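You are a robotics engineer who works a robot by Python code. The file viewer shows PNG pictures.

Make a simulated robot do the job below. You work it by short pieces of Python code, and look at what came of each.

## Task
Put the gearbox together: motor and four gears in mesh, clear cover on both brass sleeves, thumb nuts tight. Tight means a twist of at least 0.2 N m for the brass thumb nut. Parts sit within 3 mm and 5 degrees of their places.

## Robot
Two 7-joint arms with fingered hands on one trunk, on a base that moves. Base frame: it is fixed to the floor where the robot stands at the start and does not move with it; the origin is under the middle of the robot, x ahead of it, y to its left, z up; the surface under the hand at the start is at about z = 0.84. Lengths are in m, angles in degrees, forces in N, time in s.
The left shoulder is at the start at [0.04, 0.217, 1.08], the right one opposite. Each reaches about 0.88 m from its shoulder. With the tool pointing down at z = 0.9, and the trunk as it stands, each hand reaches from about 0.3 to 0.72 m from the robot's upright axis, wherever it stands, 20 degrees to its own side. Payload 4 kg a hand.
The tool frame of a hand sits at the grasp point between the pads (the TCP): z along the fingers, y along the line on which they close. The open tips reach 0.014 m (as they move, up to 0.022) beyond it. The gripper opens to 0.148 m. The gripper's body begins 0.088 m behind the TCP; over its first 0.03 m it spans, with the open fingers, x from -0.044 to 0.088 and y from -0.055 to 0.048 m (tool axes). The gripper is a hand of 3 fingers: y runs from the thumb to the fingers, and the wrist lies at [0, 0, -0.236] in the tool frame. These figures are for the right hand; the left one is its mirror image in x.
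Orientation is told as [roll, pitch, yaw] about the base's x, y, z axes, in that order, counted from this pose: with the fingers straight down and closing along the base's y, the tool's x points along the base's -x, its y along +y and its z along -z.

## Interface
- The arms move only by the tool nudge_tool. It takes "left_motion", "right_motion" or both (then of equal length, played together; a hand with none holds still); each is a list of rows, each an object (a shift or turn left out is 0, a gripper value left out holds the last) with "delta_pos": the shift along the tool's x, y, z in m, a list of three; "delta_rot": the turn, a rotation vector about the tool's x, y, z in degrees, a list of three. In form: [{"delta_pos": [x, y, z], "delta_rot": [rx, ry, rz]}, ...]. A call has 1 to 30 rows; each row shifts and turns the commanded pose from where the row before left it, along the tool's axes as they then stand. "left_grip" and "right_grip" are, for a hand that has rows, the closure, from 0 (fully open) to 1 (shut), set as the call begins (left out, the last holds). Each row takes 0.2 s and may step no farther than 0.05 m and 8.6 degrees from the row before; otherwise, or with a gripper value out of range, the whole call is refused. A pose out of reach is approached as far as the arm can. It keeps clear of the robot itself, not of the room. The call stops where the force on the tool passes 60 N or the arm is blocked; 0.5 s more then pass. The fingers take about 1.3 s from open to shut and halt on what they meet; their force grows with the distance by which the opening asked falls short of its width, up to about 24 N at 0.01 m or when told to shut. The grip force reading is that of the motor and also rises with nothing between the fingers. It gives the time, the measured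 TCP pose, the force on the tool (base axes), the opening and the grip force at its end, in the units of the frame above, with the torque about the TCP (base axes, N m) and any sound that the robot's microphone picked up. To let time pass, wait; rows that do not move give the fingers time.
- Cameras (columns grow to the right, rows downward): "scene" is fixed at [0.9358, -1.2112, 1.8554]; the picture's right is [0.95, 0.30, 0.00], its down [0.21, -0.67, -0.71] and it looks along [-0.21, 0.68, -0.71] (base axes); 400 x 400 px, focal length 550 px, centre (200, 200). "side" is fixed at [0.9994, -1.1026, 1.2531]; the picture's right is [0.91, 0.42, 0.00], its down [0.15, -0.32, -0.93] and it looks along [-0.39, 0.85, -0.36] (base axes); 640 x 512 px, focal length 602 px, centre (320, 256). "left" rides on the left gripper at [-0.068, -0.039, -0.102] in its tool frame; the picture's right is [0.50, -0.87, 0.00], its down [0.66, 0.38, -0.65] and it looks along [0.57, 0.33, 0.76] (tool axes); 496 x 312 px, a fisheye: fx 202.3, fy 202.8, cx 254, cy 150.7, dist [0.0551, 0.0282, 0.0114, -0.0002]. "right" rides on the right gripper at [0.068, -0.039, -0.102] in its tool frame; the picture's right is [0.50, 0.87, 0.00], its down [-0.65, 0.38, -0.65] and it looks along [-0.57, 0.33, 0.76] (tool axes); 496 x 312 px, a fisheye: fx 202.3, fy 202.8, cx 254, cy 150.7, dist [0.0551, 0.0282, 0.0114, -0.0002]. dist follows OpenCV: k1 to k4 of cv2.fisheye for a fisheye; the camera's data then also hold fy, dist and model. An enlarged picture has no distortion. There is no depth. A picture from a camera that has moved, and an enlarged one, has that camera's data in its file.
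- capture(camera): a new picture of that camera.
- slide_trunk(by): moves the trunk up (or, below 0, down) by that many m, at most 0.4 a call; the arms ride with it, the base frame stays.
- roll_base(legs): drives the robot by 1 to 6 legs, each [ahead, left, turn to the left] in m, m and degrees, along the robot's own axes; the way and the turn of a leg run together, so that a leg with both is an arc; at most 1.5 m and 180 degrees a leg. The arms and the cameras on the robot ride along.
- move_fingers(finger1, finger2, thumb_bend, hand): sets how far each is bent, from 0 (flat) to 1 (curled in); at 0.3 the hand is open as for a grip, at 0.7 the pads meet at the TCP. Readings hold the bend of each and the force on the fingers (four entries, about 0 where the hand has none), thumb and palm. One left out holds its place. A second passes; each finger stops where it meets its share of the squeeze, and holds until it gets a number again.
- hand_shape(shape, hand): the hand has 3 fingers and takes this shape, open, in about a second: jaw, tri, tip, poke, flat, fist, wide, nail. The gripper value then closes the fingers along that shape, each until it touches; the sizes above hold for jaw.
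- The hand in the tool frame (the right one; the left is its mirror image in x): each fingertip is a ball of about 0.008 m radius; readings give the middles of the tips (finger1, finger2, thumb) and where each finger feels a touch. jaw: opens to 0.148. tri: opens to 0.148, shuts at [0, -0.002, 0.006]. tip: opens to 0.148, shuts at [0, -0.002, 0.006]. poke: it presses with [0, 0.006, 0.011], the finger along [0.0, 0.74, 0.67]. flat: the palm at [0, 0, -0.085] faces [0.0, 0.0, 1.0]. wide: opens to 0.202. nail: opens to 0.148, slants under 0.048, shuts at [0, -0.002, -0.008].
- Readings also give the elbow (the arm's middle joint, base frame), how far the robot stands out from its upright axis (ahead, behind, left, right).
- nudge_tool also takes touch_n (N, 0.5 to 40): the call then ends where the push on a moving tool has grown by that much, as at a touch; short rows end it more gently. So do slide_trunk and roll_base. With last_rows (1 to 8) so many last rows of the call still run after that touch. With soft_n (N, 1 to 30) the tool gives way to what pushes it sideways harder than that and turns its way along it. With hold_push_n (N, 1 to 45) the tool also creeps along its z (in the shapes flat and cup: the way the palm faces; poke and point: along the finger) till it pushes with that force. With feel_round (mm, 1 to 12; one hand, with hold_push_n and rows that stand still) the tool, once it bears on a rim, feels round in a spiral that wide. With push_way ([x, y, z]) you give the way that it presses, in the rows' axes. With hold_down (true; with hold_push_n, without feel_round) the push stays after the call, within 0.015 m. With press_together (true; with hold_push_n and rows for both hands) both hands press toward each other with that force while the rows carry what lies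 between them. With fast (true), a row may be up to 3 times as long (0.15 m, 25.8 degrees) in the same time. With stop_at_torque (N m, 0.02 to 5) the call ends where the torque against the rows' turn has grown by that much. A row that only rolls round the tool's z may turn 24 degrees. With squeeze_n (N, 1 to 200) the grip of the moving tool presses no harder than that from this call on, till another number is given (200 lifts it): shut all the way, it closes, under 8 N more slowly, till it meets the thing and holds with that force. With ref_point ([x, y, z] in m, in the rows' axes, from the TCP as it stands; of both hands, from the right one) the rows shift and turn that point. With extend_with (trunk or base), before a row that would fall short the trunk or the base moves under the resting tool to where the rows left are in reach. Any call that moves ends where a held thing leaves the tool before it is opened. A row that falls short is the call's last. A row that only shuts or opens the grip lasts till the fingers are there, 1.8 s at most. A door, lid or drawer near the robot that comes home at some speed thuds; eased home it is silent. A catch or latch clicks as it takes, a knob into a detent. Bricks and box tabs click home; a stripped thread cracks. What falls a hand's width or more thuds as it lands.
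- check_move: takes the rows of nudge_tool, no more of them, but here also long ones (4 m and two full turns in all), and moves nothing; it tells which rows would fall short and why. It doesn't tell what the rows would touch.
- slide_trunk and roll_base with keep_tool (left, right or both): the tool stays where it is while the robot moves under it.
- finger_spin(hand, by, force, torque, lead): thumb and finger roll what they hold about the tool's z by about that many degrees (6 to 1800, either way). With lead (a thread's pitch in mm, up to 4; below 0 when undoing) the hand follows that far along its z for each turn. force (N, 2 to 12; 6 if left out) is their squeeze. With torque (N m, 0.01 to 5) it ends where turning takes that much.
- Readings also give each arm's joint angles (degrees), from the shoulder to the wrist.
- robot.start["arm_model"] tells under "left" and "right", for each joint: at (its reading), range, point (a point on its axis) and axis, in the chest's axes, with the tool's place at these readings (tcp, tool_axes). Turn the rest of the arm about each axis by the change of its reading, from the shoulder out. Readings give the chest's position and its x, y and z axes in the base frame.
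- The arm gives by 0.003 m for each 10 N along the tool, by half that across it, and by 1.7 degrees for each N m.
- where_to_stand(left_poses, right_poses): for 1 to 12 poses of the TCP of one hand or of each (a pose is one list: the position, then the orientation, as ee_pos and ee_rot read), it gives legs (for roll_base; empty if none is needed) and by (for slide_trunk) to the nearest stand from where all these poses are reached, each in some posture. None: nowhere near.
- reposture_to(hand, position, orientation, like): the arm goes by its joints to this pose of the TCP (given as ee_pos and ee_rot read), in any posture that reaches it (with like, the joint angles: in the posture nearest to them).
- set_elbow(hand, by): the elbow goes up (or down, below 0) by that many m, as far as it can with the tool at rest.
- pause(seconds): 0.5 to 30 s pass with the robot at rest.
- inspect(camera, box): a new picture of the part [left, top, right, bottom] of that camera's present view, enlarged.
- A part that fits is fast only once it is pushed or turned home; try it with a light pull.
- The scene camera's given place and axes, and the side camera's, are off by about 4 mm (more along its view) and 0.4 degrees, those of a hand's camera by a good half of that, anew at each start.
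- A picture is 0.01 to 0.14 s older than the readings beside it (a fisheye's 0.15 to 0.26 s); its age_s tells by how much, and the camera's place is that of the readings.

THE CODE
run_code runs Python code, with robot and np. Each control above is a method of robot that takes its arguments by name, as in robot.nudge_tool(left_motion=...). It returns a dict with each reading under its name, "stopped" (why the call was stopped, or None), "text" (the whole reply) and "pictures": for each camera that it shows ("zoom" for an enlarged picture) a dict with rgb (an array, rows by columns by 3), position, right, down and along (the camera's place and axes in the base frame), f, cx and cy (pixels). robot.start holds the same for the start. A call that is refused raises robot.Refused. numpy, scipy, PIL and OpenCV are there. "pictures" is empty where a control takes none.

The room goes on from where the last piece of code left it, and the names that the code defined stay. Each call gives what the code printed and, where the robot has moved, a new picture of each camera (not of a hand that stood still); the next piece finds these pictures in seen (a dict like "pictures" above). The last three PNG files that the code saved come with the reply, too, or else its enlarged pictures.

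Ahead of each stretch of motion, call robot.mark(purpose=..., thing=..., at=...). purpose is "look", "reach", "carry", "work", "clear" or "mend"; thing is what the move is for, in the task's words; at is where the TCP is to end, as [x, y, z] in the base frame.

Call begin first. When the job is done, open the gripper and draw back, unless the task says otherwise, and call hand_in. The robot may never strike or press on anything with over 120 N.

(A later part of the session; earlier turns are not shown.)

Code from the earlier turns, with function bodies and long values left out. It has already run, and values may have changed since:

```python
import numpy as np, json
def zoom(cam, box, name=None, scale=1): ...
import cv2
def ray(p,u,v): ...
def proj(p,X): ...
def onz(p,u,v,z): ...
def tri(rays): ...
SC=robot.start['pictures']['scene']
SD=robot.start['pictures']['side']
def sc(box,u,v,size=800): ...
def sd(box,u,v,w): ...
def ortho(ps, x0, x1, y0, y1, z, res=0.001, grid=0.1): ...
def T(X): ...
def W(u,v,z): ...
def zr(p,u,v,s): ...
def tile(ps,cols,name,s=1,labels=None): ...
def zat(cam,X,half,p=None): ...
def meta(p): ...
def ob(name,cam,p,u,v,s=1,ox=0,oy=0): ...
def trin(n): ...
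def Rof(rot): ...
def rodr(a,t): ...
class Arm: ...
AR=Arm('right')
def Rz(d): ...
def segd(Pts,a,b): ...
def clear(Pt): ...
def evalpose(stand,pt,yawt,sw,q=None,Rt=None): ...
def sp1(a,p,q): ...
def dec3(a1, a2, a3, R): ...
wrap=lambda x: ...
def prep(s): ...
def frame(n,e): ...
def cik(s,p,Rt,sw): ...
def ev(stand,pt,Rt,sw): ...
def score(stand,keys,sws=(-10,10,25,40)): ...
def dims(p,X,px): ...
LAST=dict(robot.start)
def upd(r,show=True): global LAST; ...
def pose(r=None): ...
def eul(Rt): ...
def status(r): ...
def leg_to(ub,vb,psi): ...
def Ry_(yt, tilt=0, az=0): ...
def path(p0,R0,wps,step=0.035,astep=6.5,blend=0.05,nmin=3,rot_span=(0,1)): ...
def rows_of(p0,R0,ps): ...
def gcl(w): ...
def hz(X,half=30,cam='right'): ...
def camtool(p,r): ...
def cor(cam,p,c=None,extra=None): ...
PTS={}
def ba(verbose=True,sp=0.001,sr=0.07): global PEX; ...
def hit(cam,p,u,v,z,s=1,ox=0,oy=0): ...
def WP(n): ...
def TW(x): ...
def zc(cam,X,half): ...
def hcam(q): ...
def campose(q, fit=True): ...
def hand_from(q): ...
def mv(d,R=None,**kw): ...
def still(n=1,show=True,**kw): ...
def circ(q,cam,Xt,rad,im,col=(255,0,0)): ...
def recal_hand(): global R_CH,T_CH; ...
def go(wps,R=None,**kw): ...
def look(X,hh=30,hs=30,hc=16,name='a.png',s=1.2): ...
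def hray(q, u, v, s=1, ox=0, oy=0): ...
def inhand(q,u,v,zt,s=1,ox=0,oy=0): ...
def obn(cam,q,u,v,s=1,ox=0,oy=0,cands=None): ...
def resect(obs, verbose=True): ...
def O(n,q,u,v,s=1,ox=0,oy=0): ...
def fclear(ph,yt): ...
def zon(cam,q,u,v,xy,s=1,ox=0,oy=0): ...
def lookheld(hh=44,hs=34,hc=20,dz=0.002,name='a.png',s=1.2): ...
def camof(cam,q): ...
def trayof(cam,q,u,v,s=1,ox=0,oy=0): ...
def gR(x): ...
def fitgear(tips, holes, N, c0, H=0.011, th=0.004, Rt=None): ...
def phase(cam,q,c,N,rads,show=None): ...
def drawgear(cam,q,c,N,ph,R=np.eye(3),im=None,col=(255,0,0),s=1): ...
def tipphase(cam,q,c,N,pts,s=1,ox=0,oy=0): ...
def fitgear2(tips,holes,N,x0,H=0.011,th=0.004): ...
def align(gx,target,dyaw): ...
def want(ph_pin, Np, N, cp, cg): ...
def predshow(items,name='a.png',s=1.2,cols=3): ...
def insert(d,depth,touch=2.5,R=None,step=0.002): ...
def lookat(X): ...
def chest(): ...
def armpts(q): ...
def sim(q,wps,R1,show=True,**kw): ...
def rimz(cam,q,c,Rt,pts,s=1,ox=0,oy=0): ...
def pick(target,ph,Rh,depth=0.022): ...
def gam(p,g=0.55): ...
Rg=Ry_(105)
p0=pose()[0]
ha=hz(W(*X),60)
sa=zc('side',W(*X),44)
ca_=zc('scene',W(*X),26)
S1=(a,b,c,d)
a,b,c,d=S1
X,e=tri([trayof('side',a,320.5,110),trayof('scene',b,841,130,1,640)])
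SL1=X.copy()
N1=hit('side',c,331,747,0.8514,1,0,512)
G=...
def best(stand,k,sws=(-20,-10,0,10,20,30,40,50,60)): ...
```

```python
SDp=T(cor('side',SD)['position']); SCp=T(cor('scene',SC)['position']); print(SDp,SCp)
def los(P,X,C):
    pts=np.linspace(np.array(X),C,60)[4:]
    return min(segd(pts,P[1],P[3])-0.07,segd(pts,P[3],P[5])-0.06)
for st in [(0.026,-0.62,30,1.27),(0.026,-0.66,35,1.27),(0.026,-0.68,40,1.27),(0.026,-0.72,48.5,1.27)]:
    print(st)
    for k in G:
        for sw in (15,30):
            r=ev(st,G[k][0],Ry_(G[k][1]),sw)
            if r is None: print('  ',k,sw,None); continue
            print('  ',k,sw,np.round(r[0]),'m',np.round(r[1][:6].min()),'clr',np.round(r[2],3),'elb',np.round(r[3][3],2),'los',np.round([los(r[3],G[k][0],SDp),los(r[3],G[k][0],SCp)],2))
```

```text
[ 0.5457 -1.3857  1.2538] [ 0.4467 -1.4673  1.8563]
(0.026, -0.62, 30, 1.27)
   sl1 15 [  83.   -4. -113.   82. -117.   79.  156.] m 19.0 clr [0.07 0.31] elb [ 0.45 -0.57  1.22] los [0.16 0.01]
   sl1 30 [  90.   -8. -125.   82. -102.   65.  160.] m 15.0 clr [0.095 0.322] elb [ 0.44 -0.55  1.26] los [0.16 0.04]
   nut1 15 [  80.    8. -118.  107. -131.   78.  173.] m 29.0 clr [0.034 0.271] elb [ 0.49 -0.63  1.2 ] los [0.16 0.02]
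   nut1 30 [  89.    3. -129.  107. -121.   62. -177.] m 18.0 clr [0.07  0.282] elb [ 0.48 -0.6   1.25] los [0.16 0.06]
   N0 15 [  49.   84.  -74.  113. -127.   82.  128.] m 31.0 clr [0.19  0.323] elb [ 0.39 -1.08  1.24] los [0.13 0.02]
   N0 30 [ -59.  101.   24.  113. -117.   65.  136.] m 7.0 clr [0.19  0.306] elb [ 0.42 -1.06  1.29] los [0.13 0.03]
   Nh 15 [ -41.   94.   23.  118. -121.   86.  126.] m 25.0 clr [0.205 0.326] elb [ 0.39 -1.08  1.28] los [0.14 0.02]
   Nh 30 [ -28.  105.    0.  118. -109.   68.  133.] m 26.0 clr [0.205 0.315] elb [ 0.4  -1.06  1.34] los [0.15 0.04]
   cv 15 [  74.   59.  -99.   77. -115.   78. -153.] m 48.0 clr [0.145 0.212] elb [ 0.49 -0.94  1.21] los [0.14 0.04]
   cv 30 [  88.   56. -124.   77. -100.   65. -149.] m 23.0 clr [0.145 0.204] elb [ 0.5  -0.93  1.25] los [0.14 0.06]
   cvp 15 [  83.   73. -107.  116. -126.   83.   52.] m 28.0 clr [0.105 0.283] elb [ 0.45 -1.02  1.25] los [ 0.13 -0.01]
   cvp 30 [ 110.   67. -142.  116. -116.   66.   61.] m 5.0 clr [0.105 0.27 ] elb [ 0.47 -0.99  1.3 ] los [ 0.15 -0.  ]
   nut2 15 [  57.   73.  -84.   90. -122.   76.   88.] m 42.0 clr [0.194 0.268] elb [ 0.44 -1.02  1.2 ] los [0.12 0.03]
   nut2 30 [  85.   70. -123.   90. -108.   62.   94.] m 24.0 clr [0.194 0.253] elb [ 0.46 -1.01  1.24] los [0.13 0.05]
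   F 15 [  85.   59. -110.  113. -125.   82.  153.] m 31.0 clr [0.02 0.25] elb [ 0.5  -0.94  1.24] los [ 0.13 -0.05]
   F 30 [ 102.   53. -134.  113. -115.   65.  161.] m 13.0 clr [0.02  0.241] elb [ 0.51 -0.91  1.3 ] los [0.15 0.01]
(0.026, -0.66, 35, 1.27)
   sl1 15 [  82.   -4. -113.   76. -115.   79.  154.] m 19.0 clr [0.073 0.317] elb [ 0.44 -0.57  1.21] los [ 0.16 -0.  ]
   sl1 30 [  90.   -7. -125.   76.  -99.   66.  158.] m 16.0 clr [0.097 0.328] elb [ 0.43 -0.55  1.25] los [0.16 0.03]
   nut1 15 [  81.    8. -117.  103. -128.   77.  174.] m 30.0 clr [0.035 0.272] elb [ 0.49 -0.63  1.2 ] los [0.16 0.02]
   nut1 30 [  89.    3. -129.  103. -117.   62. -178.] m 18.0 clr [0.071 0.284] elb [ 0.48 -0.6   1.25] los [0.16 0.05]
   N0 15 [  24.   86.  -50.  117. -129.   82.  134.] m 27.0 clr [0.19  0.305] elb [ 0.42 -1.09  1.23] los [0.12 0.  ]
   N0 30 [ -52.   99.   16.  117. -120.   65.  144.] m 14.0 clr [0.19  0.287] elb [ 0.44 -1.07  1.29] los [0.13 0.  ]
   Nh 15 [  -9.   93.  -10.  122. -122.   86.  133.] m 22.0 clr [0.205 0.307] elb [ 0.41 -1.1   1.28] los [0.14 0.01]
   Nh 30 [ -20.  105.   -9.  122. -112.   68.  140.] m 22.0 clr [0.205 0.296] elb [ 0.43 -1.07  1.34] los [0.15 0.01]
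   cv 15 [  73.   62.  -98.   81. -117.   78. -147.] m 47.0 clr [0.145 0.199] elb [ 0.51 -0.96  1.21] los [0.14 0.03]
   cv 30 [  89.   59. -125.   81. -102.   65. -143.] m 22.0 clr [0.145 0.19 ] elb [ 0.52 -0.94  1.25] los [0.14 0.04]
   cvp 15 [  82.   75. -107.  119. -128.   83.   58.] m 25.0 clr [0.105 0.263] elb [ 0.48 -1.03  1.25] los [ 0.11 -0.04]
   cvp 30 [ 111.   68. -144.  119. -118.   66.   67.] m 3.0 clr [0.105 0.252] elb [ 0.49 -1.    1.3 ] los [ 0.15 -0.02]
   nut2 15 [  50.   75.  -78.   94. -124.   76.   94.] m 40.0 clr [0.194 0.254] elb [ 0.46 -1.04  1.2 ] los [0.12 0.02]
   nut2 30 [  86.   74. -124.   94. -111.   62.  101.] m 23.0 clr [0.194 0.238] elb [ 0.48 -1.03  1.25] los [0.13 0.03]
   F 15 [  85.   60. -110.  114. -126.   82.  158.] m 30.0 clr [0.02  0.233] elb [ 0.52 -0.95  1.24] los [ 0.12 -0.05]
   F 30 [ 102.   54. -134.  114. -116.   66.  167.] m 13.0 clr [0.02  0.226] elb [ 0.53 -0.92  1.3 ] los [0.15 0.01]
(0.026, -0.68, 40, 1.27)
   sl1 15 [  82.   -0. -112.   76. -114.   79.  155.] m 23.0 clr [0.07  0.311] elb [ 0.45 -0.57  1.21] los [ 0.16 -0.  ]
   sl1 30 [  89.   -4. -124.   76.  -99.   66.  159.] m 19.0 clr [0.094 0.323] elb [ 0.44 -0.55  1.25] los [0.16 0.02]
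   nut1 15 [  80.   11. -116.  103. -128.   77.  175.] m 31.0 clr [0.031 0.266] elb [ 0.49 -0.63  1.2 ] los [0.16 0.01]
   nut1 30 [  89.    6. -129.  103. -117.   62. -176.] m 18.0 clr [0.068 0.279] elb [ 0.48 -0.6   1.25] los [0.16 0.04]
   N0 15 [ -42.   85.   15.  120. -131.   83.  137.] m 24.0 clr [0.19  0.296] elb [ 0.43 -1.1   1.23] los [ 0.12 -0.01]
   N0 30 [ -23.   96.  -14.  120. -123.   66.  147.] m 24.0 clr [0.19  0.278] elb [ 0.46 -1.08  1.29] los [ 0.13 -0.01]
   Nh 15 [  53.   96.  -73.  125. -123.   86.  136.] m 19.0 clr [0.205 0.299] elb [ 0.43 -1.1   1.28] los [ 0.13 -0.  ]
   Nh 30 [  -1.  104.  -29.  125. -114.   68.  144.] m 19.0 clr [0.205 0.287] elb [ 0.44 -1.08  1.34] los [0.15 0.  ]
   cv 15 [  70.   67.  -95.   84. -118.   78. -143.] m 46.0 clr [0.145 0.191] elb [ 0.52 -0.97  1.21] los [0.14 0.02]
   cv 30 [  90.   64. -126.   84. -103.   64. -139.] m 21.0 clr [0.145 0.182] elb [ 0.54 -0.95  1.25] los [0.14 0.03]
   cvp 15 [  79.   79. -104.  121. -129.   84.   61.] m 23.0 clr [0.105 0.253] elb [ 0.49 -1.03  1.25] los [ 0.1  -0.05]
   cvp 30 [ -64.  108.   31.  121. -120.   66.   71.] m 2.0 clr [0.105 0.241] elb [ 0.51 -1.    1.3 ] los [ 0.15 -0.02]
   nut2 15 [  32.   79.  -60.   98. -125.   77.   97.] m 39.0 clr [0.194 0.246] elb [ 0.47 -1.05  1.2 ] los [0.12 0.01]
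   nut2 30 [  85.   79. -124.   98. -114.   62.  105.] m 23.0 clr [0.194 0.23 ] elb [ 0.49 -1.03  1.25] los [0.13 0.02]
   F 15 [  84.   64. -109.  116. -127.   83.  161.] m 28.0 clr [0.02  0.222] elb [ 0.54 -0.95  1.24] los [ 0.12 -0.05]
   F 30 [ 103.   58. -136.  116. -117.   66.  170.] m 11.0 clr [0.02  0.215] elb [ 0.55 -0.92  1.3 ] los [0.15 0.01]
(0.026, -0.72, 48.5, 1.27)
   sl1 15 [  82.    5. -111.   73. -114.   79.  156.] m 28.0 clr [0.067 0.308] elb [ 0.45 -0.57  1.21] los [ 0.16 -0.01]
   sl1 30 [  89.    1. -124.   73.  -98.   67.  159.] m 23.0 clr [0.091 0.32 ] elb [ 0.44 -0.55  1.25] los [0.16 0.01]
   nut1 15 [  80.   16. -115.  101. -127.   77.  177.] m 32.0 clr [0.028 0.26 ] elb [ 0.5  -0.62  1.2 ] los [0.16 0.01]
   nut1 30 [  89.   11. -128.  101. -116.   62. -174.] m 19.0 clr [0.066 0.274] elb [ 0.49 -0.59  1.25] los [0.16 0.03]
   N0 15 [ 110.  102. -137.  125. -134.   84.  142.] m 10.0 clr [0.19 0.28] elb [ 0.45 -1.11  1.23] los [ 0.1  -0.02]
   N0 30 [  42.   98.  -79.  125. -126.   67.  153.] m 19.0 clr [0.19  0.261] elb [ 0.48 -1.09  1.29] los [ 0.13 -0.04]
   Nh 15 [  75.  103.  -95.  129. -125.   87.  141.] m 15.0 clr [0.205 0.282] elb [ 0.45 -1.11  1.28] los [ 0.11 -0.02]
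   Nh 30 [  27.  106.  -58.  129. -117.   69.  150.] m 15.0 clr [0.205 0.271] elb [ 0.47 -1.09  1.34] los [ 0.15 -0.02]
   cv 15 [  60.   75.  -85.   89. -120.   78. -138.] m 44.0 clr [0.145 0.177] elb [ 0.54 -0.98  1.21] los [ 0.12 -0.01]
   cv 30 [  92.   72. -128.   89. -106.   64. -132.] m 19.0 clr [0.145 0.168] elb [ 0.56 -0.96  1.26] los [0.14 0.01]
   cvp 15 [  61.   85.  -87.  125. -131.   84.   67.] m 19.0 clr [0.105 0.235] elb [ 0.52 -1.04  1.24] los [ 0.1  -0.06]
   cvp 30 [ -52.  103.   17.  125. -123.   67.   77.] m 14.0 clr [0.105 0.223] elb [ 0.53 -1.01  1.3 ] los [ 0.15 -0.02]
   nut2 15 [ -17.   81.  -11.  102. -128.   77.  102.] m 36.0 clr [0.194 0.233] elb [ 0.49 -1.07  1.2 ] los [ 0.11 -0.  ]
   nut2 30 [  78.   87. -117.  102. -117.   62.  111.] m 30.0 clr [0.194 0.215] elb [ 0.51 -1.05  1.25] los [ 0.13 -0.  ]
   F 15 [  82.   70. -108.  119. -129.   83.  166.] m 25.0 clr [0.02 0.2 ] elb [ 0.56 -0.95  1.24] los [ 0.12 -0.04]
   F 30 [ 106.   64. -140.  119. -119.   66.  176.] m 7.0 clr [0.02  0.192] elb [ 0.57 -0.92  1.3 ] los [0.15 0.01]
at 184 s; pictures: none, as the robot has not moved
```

```python
s0=robot.start['pictures']; a=robot.capture(camera='side')['pictures']['side']; b=robot.capture(camera='scene')['pictures']['scene']
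tile([s0['side'],a,cv2.resize(s0['scene']['rgb'],None,fx=1.28,fy=1.28),cv2.resize(b['rgb'],None,fx=1.28,fy=1.28)],2,'a.png',1.4)
print(robot.start['stands out'])
```

```text
[0.518, 0.276, 0.471, 0.517]
at 184 s; pictures: a.png
```

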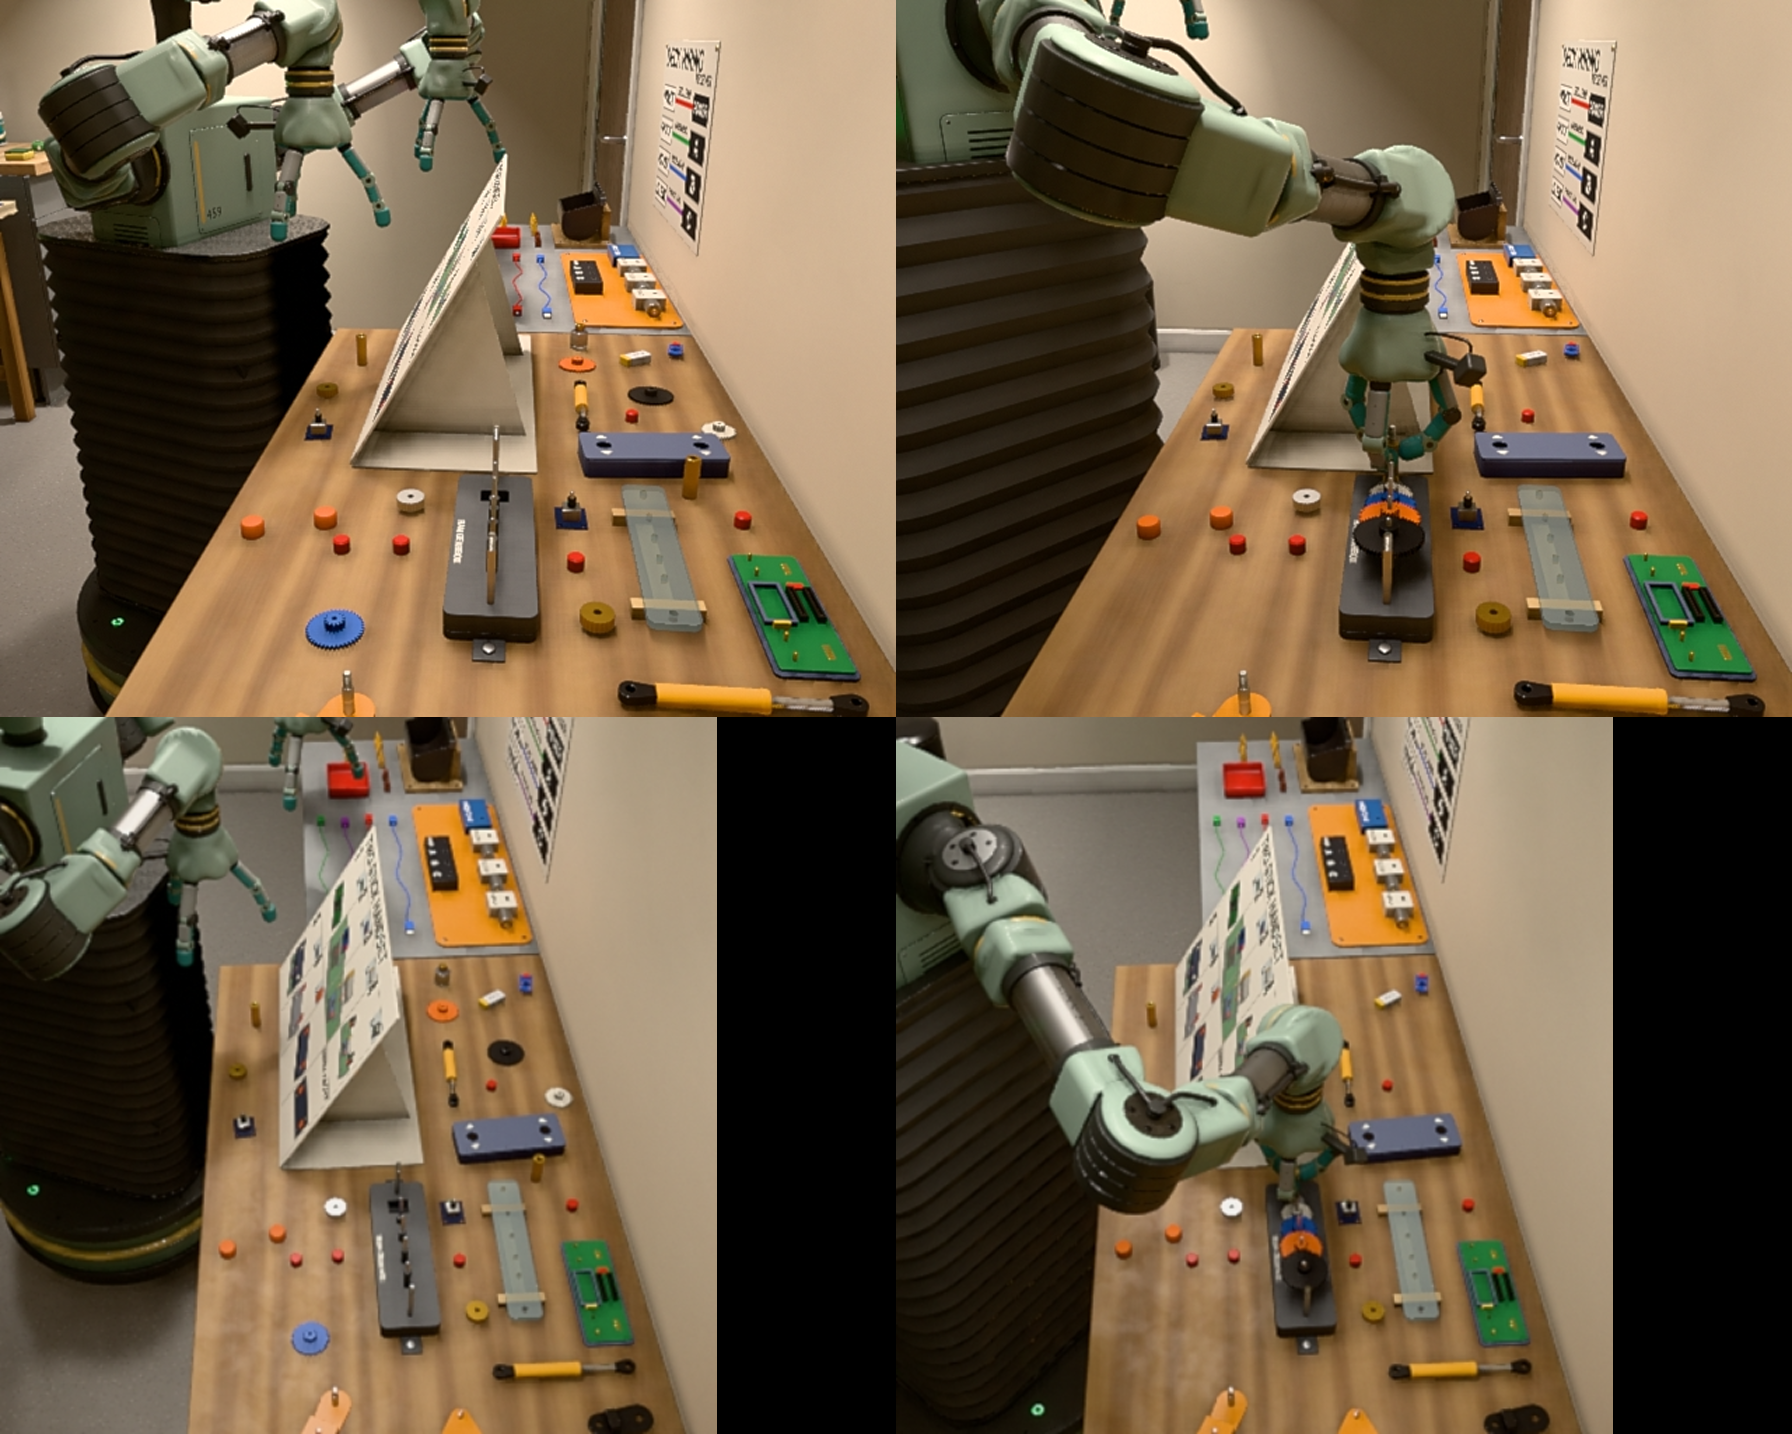

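```python
TRI=np.array([[0.393,0.84],[0.547,1.106],[0.586,0.84]])
def dboard(X):
    q=np.array([X[0],X[2]]); ds=[]; sg=[]
    for i in range(3):
        a,b=TRI[i],TRI[(i+1)%3]; t=np.clip((q-a)@(b-a)/((b-a)@(b-a)),0,1); ds.append(np.linalg.norm(q-a-t*(b-a))); sg.append((b-a)[0]*(q-a)[1]-(b-a)[1]*(q-a)[0])
    d2=0 if (min(sg)>0 or max(sg)<0) else min(ds)
    dv=max(0,-0.623-X[1],X[1]+0.198); return np.hypot(d2,dv)
def hsph(p,R,w=0.02):
    o=[]
    for e in ([0.866,0.5],[-0.866,0.5],[0,-1]):
        for r,h,rad in ((0.010+w/2,0.009,0.010),(0.036+w*0.4,0.018,0.012),(0.057+w*0.3,0.042,0.014),(0.048+w*0.15,0.07,0.014),(0.038,0.09,0.016)):
            o.append((p+R@np.array([e[0]*r,e[1]*r,-h]),rad))
    for h,rad in ((0.11,0.05),(0.16,0.04),(0.236,0.058)): o.append((p+R@np.array([0,0,-h]),rad))
    o.append((p+R@np.array([0.071,-0.041,-0.112]),0.026)); return o
def hclear(p,R,w=0.02): return min(dboard(x)-r for x,r in hsph(np.array(p),R,w))
print('now',hclear(*pose(),0.011),'sl1',hclear((0.3575,-0.33,0.868),Ry_(35),0.03),'nut1',hclear((0.3317,-0.438,0.84),Ry_(40),0.04))
G['way']=((0.40,-0.66,1.0),70); G['cv']=((0.67,-0.771,0.86),90); G['cvp']=((0.55,-0.776,0.91),270); G['sl1']=((0.3575,-0.33,0.868),35); G['nut1']=((0.3317,-0.438,0.84),270); G['F']=((0.5426,-0.687,0.905),120)
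res=[]
for ub in (-0.04,-0.02,0.0,0.02):
  for vb in (-0.52,-0.56,-0.60,-0.64):
    for psi in (20,27,34):
      for h in (1.23,1.27):
        st=(ub,vb,psi,h); sc={}
        for k in G:
            r=ev(st,G[k][0],Ry_(G[k][1]),18)
            sc[k]=-9 if r is None else min(r[1][:6].min(),(r[0][3]-25)*0.8,r[2][0]*1000 if k!='F' else 99)
        res.append((min(sc.values()),st,{k:int(v) for k,v in sc.items()}))
res.sort(key=lambda x:-x[0])
for r in res[:8]: print(r)
```

```text
now 0.007982601785775935 sl1 0.017943671591460646 nut1 0.021142448912719453
(np.float64(15.926277202458095), (-0.04, -0.56, 20, 1.23), {'sl1': 20, 'nut1': 30, 'N0': 31, 'Nh': 18, 'cv': 15, 'cvp': 31, 'nut2': 29, 'F': 33, 'way': 16})
(np.float64(14.87074687033919), (-0.04, -0.64, 27, 1.27), {'sl1': 14, 'nut1': 29, 'N0': 38, 'Nh': 22, 'cv': 20, 'cvp': 34, 'nut2': 34, 'F': 34, 'way': 16})
(np.float64(14.200875892007105), (-0.04, -0.52, 20, 1.23), {'sl1': 26, 'nut1': 29, 'N0': 31, 'Nh': 14, 'cv': 14, 'cvp': 30, 'nut2': 26, 'F': 32, 'way': 14})
(np.float64(14.055192917028194), (-0.04, -0.6, 20, 1.23), {'sl1': 14, 'nut1': 28, 'N0': 31, 'Nh': 21, 'cv': 15, 'cvp': 32, 'nut2': 30, 'F': 33, 'way': 18})
(np.float64(13.585795241412029), (-0.02, -0.6, 20, 1.23), {'sl1': 13, 'nut1': 27, 'N0': 30, 'Nh': 19, 'cv': 24, 'cvp': 31, 'nut2': 36, 'F': 33, 'way': 14})
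(np.float64(13.476934027221432), (-0.04, -0.6, 27, 1.27), {'sl1': 21, 'nut1': 28, 'N0': 40, 'Nh': 17, 'cv': 21, 'cvp': 34, 'nut2': 33, 'F': 34, 'way': 13})
(np.float64(13.426683657898735), (-0.04, -0.64, 27, 1.23), {'sl1': 16, 'nut1': 30, 'N0': 28, 'Nh': 13, 'cv': 24, 'cvp': 30, 'nut2': 38, 'F': 32, 'way': 16})
(np.float64(13.128188091624565), (-0.02, -0.64, 27, 1.27), {'sl1': 14, 'nut1': 28, 'N0': 37, 'Nh': 19, 'cv': 27, 'cvp': 33, 'nut2': 39, 'F': 33, 'way': 13})
at 184 s; pictures: none, as the robot has not moved
```

```python
LH=Rz(-48.5)@(T(LAST['left_ee_pos'])-np.array([0.026,-0.4605,0])); print(LH)
res=[]
for ub in (-0.07,-0.05,-0.03):
  for vb in (-0.56,-0.59,-0.62,-0.65):
    for psi in (32,36,40):
        st=(ub,vb,psi,1.265); sc={}
        for k in G:
            r=ev(st,G[k][0],Ry_(G[k][1]),18)
            sc[k]=-9 if r is None else min(r[1][:6].min(),(r[0][3]-25)*0.8,r[2][0]*1000 if k!='F' else 99)
        L=Rz(psi)@LH+[ub,vb,0]; dl=np.linalg.norm(L[:2]-[0.3575,-0.33])
        res.append((round(min(sc.values()),1),st,round(dl,3),{k:int(v) for k,v in sc.items()}))
res.sort(key=lambda x:-x[0])
for r in res[:14]: print(r)
```

```text
[0.4243 0.1603 1.2643]
(np.float64(14.6), (-0.07, -0.65, 32, 1.265), np.float64(0.158), {'sl1': 20, 'nut1': 30, 'N0': 39, 'Nh': 17, 'cv': 14, 'cvp': 34, 'nut2': 30, 'F': 35, 'way': 19})
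(np.float64(14.0), (-0.07, -0.62, 36, 1.265), np.float64(0.199), {'sl1': 31, 'nut1': 30, 'N0': 48, 'Nh': 28, 'cv': 20, 'cvp': 33, 'nut2': 32, 'F': 34, 'way': 13})
(np.float64(13.4), (-0.07, -0.56, 32, 1.265), np.float64(0.201), {'sl1': 32, 'nut1': 29, 'N0': 50, 'Nh': 21, 'cv': 14, 'cvp': 34, 'nut2': 25, 'F': 34, 'way': 13})
(np.float64(13.4), (-0.07, -0.65, 40, 1.265), np.float64(0.219), {'sl1': 31, 'nut1': 30, 'N0': 46, 'Nh': 42, 'cv': 24, 'cvp': 32, 'nut2': 36, 'F': 34, 'way': 13})
(np.float64(13.0), (-0.05, -0.65, 32, 1.265), np.float64(0.139), {'sl1': 20, 'nut1': 30, 'N0': 38, 'Nh': 13, 'cv': 23, 'cvp': 33, 'nut2': 36, 'F': 34, 'way': 15})
(np.float64(12.6), (-0.05, -0.65, 36, 1.265), np.float64(0.169), {'sl1': 25, 'nut1': 30, 'N0': 43, 'Nh': 23, 'cv': 27, 'cvp': 32, 'nut2': 39, 'F': 33, 'way': 12})
(np.float64(12.4), (-0.07, -0.62, 32, 1.265), np.float64(0.168), {'sl1': 25, 'nut1': 30, 'N0': 41, 'Nh': 12, 'cv': 15, 'cvp': 34, 'nut2': 29, 'F': 34, 'way': 17})
(np.float64(12.1), (-0.07, -0.59, 36, 1.265), np.float64(0.215), {'sl1': 33, 'nut1': 29, 'N0': 48, 'Nh': 47, 'cv': 20, 'cvp': 33, 'nut2': 30, 'F': 34, 'way': 12})
(np.float64(11.9), (-0.07, -0.65, 36, 1.265), np.float64(0.188), {'sl1': 26, 'nut1': 30, 'N0': 43, 'Nh': 11, 'cv': 19, 'cvp': 33, 'nut2': 33, 'F': 34, 'way': 16})
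(np.float64(11.1), (-0.07, -0.62, 40, 1.265), np.float64(0.231), {'sl1': 33, 'nut1': 30, 'N0': 34, 'Nh': 43, 'cv': 24, 'cvp': 32, 'nut2': 34, 'F': 34, 'way': 11})
(np.float64(10.9), (-0.05, -0.59, 32, 1.265), np.float64(0.167), {'sl1': 30, 'nut1': 29, 'N0': 46, 'Nh': 22, 'cv': 23, 'cvp': 33, 'nut2': 34, 'F': 33, 'way': 10})
(np.float64(10.7), (-0.07, -0.56, 36, 1.265), np.float64(0.233), {'sl1': 32, 'nut1': 29, 'N0': 49, 'Nh': 49, 'cv': 19, 'cvp': 34, 'nut2': 28, 'F': 34, 'way': 10})
(np.float64(10.0), (-0.05, -0.62, 36, 1.265), np.float64(0.182), {'sl1': 30, 'nut1': 29, 'N0': 44, 'Nh': 40, 'cv': 27, 'cvp': 32, 'nut2': 38, 'F': 33, 'way': 10})
(np.float64(9.5), (-0.05, -0.65, 40, 1.265), np.float64(0.2), {'sl1': 31, 'nut1': 30, 'N0': 41, 'Nh': 37, 'cv': 30, 'cvp': 31, 'nut2': 41, 'F': 33, 'way': 9})
at 184 s; pictures: none, as the robot has not moved
```

```python
p0,R0=pose()
robot.mark(purpose='clear',thing='brass sleeve',at=W(0.50,-0.705,0.99).tolist())
still(1,right_grip=gcl(0.0195))
p0,R0=pose()
wps=[p0+[0.0005,-0.001,0.012],p0+[0.0005,-0.001,0.045],(0.53,-0.70,0.975),(0.50,-0.705,0.99)]
print(min(hclear(p,R) for p,R in path(p0,R0,(wps,Ry_(100)),step=0.005,rot_span=(0.6,1),blend=0.02)))
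go(wps,Ry_(100),step=0.014,blend=0.02,rot_span=(0.6,1))
X=PTS['studF']+[0,0,-0.03]
ha=hz(W(*X),50); sa=zc('side',W(*X),40); ca_=zc('scene',W(*X),26)
tile([ha,sa,ca_],3,'a.png',1)
```

```text
t 185.2 stopped None | p [ 0.5404 -0.6854  0.8907] rpy [  0.2   0.2 104.6] w 0.0192 grip 0.1
  F [-0.5  0.1  0. ] M [-0.01  0.   -0.01] q [ 106.3  118.1 -126.9  122.7 -135.7   90.3   16.7] sw 9 elbow [ 0.373 -0.901  1.204] clr [0.018 0.338] chest z 1.2651
  tips [[0.0149, 0.0083, -0.0076], [-0.0146, 0.0085, -0.0076], [-0.0001, -0.0175, -0.0084]] ff [0.0, 0.0, 0.1, 0.0, 0.1, 0.0] bend [0.7, 0.7, 0.58]
  extra {'left_mean force': [-0.01, -0.13, -0.01], 'right_mean force': [0.57, -0.82, 0.26], "right joints allow a turn about the tool's z of": [180.0, -210.0]}
0.003501078087967414
t 187.8 stopped None | p [ 0.5008 -0.7079  0.9889] rpy [ -0.   -0.1 100. ] w 0.0193 grip 0.1
  F [-0.7 -0.9 -0.1] M [-0.01 -0.01  0.  ] q [  97.4  127.2 -101.4  134.3 -131.5  107.9   11.4] sw -0 elbow [ 0.318 -0.924  1.233] clr [0.105 0.39 ] chest z 1.2643
  tips [[0.016, 0.0092, -0.0076], [-0.0146, 0.0085, -0.0076], [-0.0001, -0.0175, -0.0084]] ff [0.0, 0.0, 0.0, 0.0, 0.0, 0.0] bend [0.7, 0.7, 0.58]
  extra {"right joints allow a turn about the tool's z of": [190.0, -200.0]}
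  err mm [ 0.8  -2.92 -1.1 ] deg [ 0.1   0.02 -0.  ]
at 188 s; pictures: scene, right, side, a.png
```

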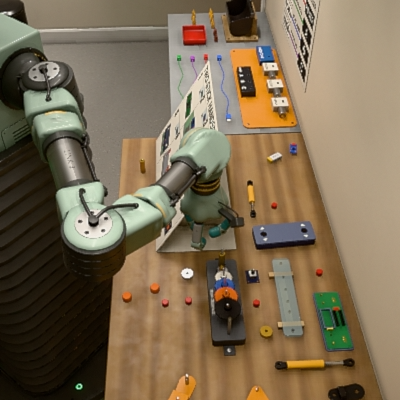

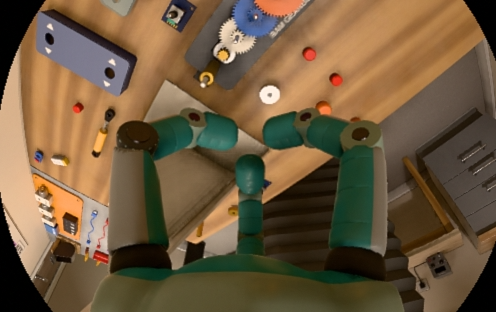

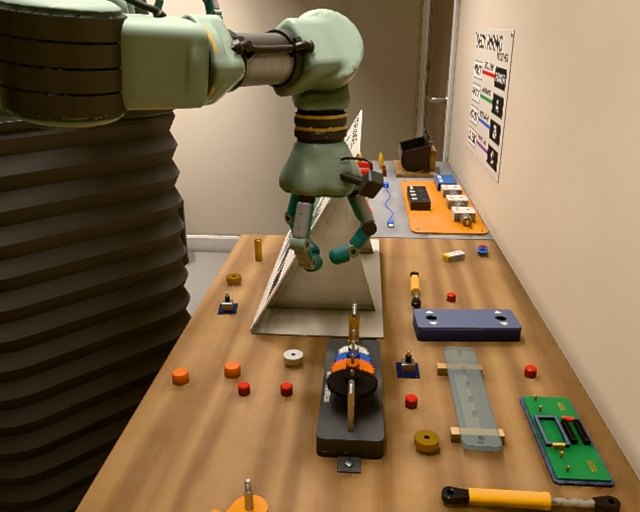

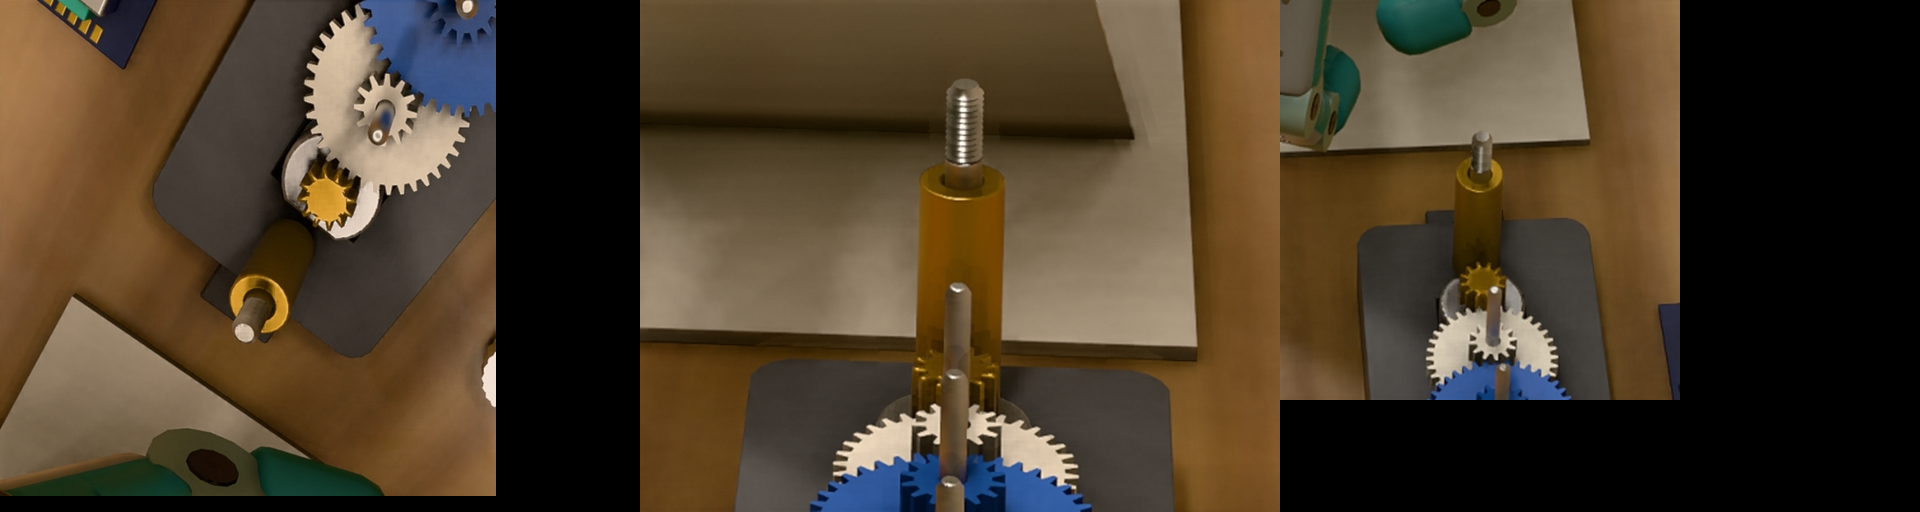

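```python
NEW=(-0.065,-0.63,36)
leg=leg_to(*NEW); print(leg)
def sim2(q,stand,poses,w=0.03,show=True):
    ub,vb,psi,h=stand; Rc=Rz(psi); c=np.array([ub,vb,h]); worst=9; hw=9; mm=999
    for p,Rr in poses:
        q,e=AR.ik(Rc.T@(p-c),Rc.T@Rr,q); P=AR.fk(q)[2]@Rc.T+c; worst=min(worst,clear(P)[0]); hw=min(hw,hclear(p,Rr,w)); mm=min(mm,np.minimum(q-AR.lim[:,0],AR.lim[:,1]-q).min())
    if show: print('q',np.round(q),'sw %.0f'%AR.swivel(AR.fk(q)[2]),'err %.4f'%e,'arm clr %.3f hand clr %.3f margin %.0f'%(worst,hw,mm),'elbow',np.round(P[3],2))
    return q
q=np.array(LAST['right_joint angles']); p0,R0=pose()
for t in np.linspace(0,1,21)[1:]:
    st=tuple((1-t)*np.array([0.026,-0.4605,48.5,1.265])+t*np.array(list(NEW)+[1.265])); q=sim2(q,st,[(p0,R0)],show=t>0.99)
wps=[(0.415,-0.69,1.0),(0.365,-0.55,0.975),(0.3575,-0.40,0.94),(0.3575,-0.332,0.90)]
q1=sim2(q,st,path(p0,R0,(wps,Ry_(35)),step=0.01,astep=3))
q2=sim2(q1,st,path(np.array(wps[-1]),Ry_(35),([(0.3575,-0.33,0.868)],Ry_(35)),step=0.01))
wps2=[(0.3575,-0.33,0.92),(0.36,-0.45,0.97),(0.385,-0.66,0.99),(0.47,-0.80,0.975),(0.542,-0.865,0.957)]
q3=sim2(q2,st,path(np.array((0.3575,-0.33,0.868)),Ry_(35),(wps2,Ry_(0)),step=0.01,astep=3,rot_span=(0.4,1)))
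```

```text
[-0.18176426335566195, -0.06399542796100675, -12.5]
q [ 102.   70. -113.  111. -118.   92.   39.] sw 11 err 0.0000 arm clr 0.100 hand clr 0.038 margin 33 elbow [ 0.41 -0.96  1.29]
q [  79.   10.  -97.   78. -127.   95.  132.] sw 2 err 0.0000 arm clr 0.089 hand clr 0.029 margin 15 elbow [ 0.4  -0.6   1.19]
q [  76.    9.  -98.   74. -128.   92.  131.] sw 1 err 0.0000 arm clr 0.091 hand clr 0.018 margin 32 elbow [ 0.39 -0.6   1.17]
q [  86.   87. -100.  100. -120.   92.  112.] sw 10 err 0.0000 arm clr 0.091 hand clr 0.020 margin 12 elbow [ 0.34 -1.05  1.26]
at 188 s; pictures: none, as the robot has not moved
```

```python
robot.mark(purpose='reach',thing='brass sleeve',at=W(0.3575,-0.330,0.868).tolist())
r=upd(robot.roll_base(legs=[leg],keep_tool='right')); print(r['text'][:300])
x,y,hd=r['robot x, y, heading']; print(T([x,y,0]),hd-20.7, T(r['left_ee_pos']))
```

```text
t 192.4 stopped None | p [ 0.5055 -0.7015  0.9894] rpy [  0.   -0.1 100.2] w 0.0193 grip 0.0
  F [ 0.6 -0.4 -0.5] M [-0.01 -0.01  0.02] q [ 102.2   71.3 -112.8  113.6 -118.9   93.1   40. ] sw 10 elbow [ 0.413 -0.962  1.287] clr [0.1   0.319] chest z 1.2653
  tips [[0.016, 0.0092, -0.0076], [-0.0146, 0.0085, -0.0076], [-0.0001, -0.0175, -0.0084]] ff [0.0, 0.1, 0.0, 0.1, 0.1, 0.0] bend [0.7, 0.7, 0.58]
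clock: 192.4
left_ee_pos: [0.26, -0.1638, 1.2638]
left_ee_rot: [0.0, 0.0, 57.1]
left_contact_force: [-0.4, 0.2, -0.1]
left_moment: [0.0, 0.03, 0.03]
left_width: 0.1479
left_finger_force: 0.0
left_shape: jaw
left_bend: [0.3, 0.3, 0.3]
left_finger forces: [0.1, 0.0, 0.0, 0.1, 0.0, 0.1]
left_fingertips
[-0.0598 -0.627   0.    ] 36.099999999999994 [ 0.1853 -0.2451  1.2638]
at 192 s; pictures: scene, right, left, side
```

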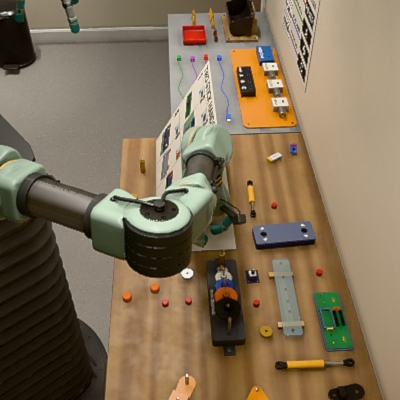

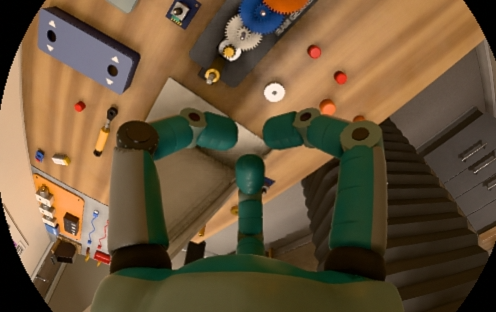

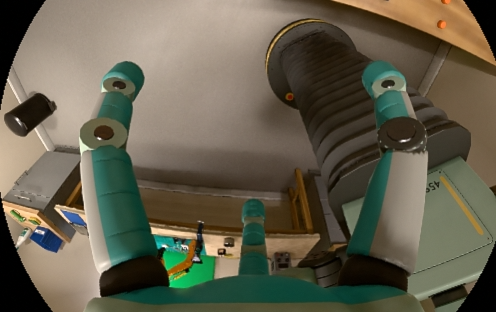

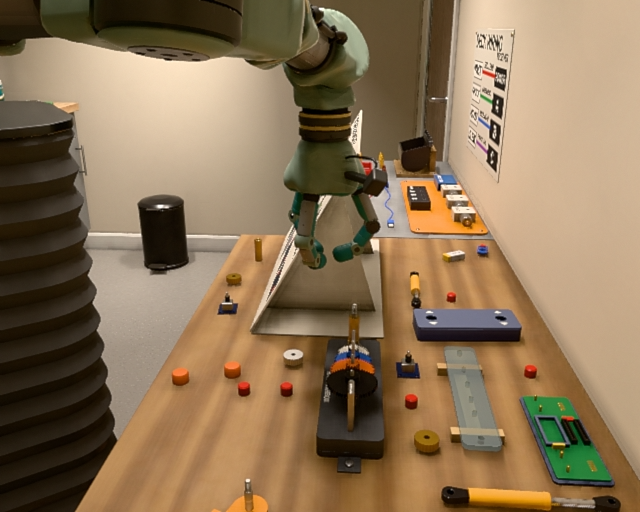

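```python
STAND=(-0.0598,-0.627,36.1,1.265)
p0,R0=pose(); Rg=Ry_(35)
wps=[(0.41,-0.695,1.0),(0.362,-0.55,0.975),(0.3565,-0.39,0.935),(0.3575,-0.332,0.895)]
sim2(np.array(LAST['right_joint angles']),STAND,path(p0,R0,(wps,Rg),step=0.01,astep=3))
go(wps,Rg,width=0.028,step=0.032,still=1)
ha,sa,ca_=look(SL1,40,30,18,s=1)
```

```text
q [  78.   10.  -97.   79. -128.   94.  133.] sw 1 err 0.0000 arm clr 0.083 hand clr 0.031 margin 12 elbow [ 0.41 -0.6   1.19]
t 197.0 stopped None | p [ 0.3565 -0.3317  0.8946] rpy [ 0.1  0.3 35.3] w 0.0273 grip 0.0
  F [ 0.8 -0.3  0.2] M [-0.01 -0.03  0.01] q [  79.    11.6  -97.    82.5 -128.4   95.4  134.8] sw 1 elbow [ 0.411 -0.6    1.187] clr [0.082 0.347] chest z 1.2599
  tips [[0.0195, 0.011, -0.0084], [-0.0192, 0.0102, -0.0082], [0.0011, -0.022, -0.0076]] ff [0.1, 0.0, 0.0, 0.1, 0.1, 0.1] bend [0.68, 0.68, 0.55]
  extra {"right joints allow a turn about the tool's z of": [60.0, -310.0]}
  err mm [-1.04  0.29 -0.4 ] deg [-0.09  0.3   0.3 ]
at 197 s; pictures: scene, right, side, a.png
```

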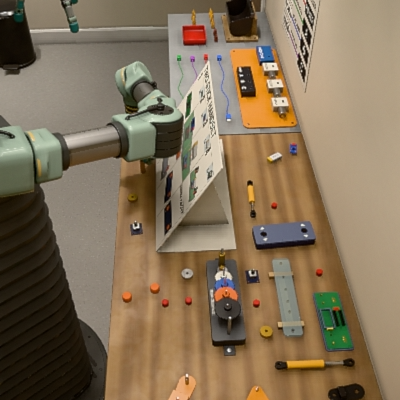

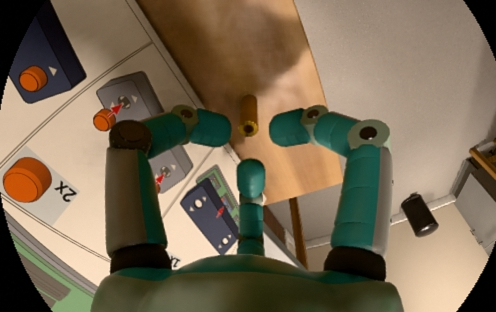

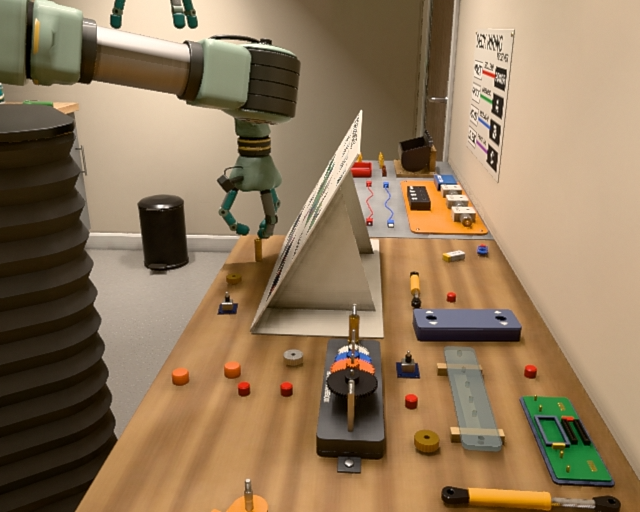

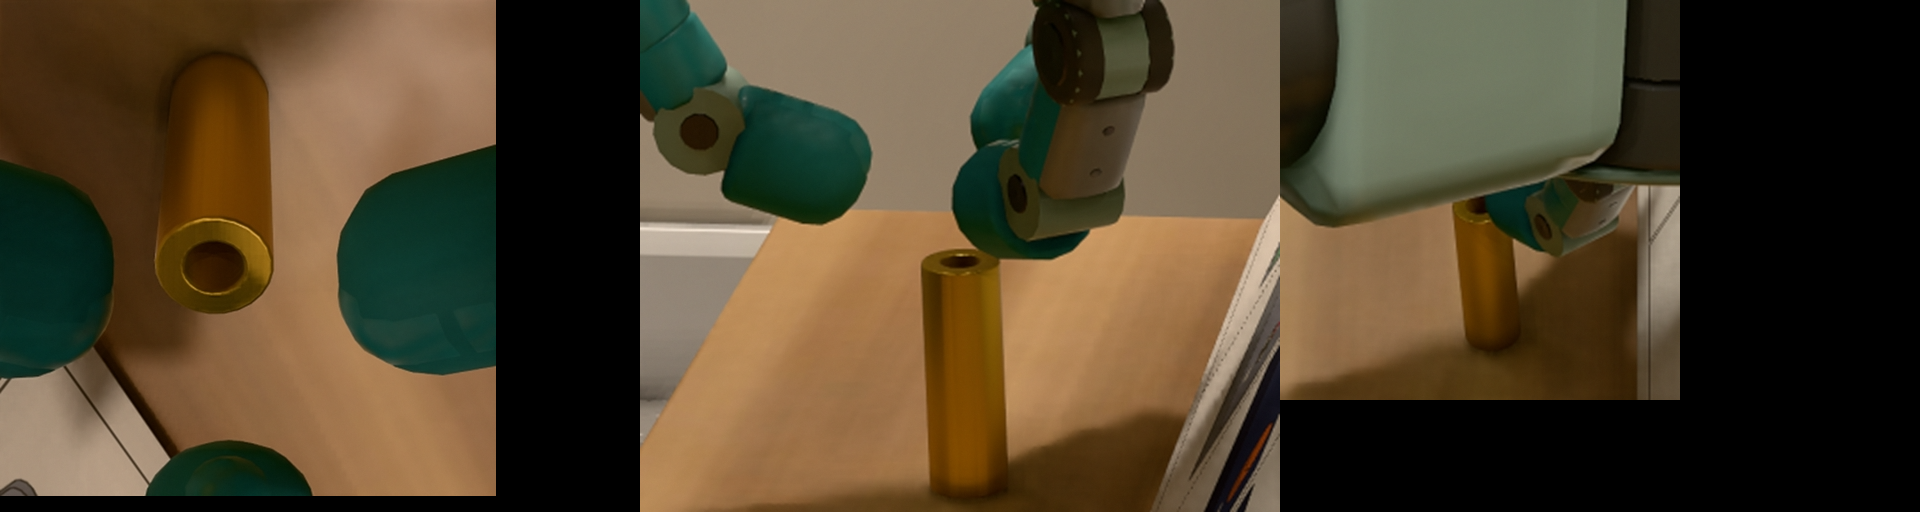

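```python
print(hit('right',ha,214,265,0.8814),hit('right',ha,219,99,0.8395))
ph,Rh=resect([O(tuple(SL1),ha,214,265),O((SL1[0],SL1[1],0.8395),ha,219,99)])
print(ph,pose()[0])
pick(SL1,ph,Rh,depth=ph[2]-0.8685)
ha,sa,ca_=look(SL1,40,30,18,s=1)
```

```text
[ 0.3597 -0.3308  0.8814] [ 0.36   -0.3308  0.8395]
pose fix [-2.24  0.5   0.14] [-0.01  0.05  0.02] res mm [0.09 0.12]
[ 0.3557 -0.3295  0.8951] [ 0.3565 -0.3317  0.8946]
to part [  1.7  -0.7 -22.7]
t 199.5 stopped None | p [ 0.3584 -0.3319  0.8701] rpy [-0.1  0.4 35.1] w 0.0273 grip 0.0
  F [-1.1  0.3 -0.3] M [-0.01  0.    0.02] q [  76.4   11.3  -97.5   80.4 -129.5   93.2  134.5] sw 1 elbow [ 0.408 -0.601  1.172] clr [0.078 0.351] chest z 1.2599
  tips [[0.0195, 0.011, -0.0084], [-0.0192, 0.0102, -0.0082], [0.0011, -0.022, -0.0076]] ff [0.1, 0.1, 0.0, 0.1, 0.0, 0.1] bend [0.68, 0.68, 0.55]
  extra {"right joints allow a turn about the tool's z of": [60.0, -310.0]}
  err mm [0.24 0.53 2.07] deg [-0.22 -0.03 -0.2 ]
at 200 s; pictures: scene, right, side, a.png
```

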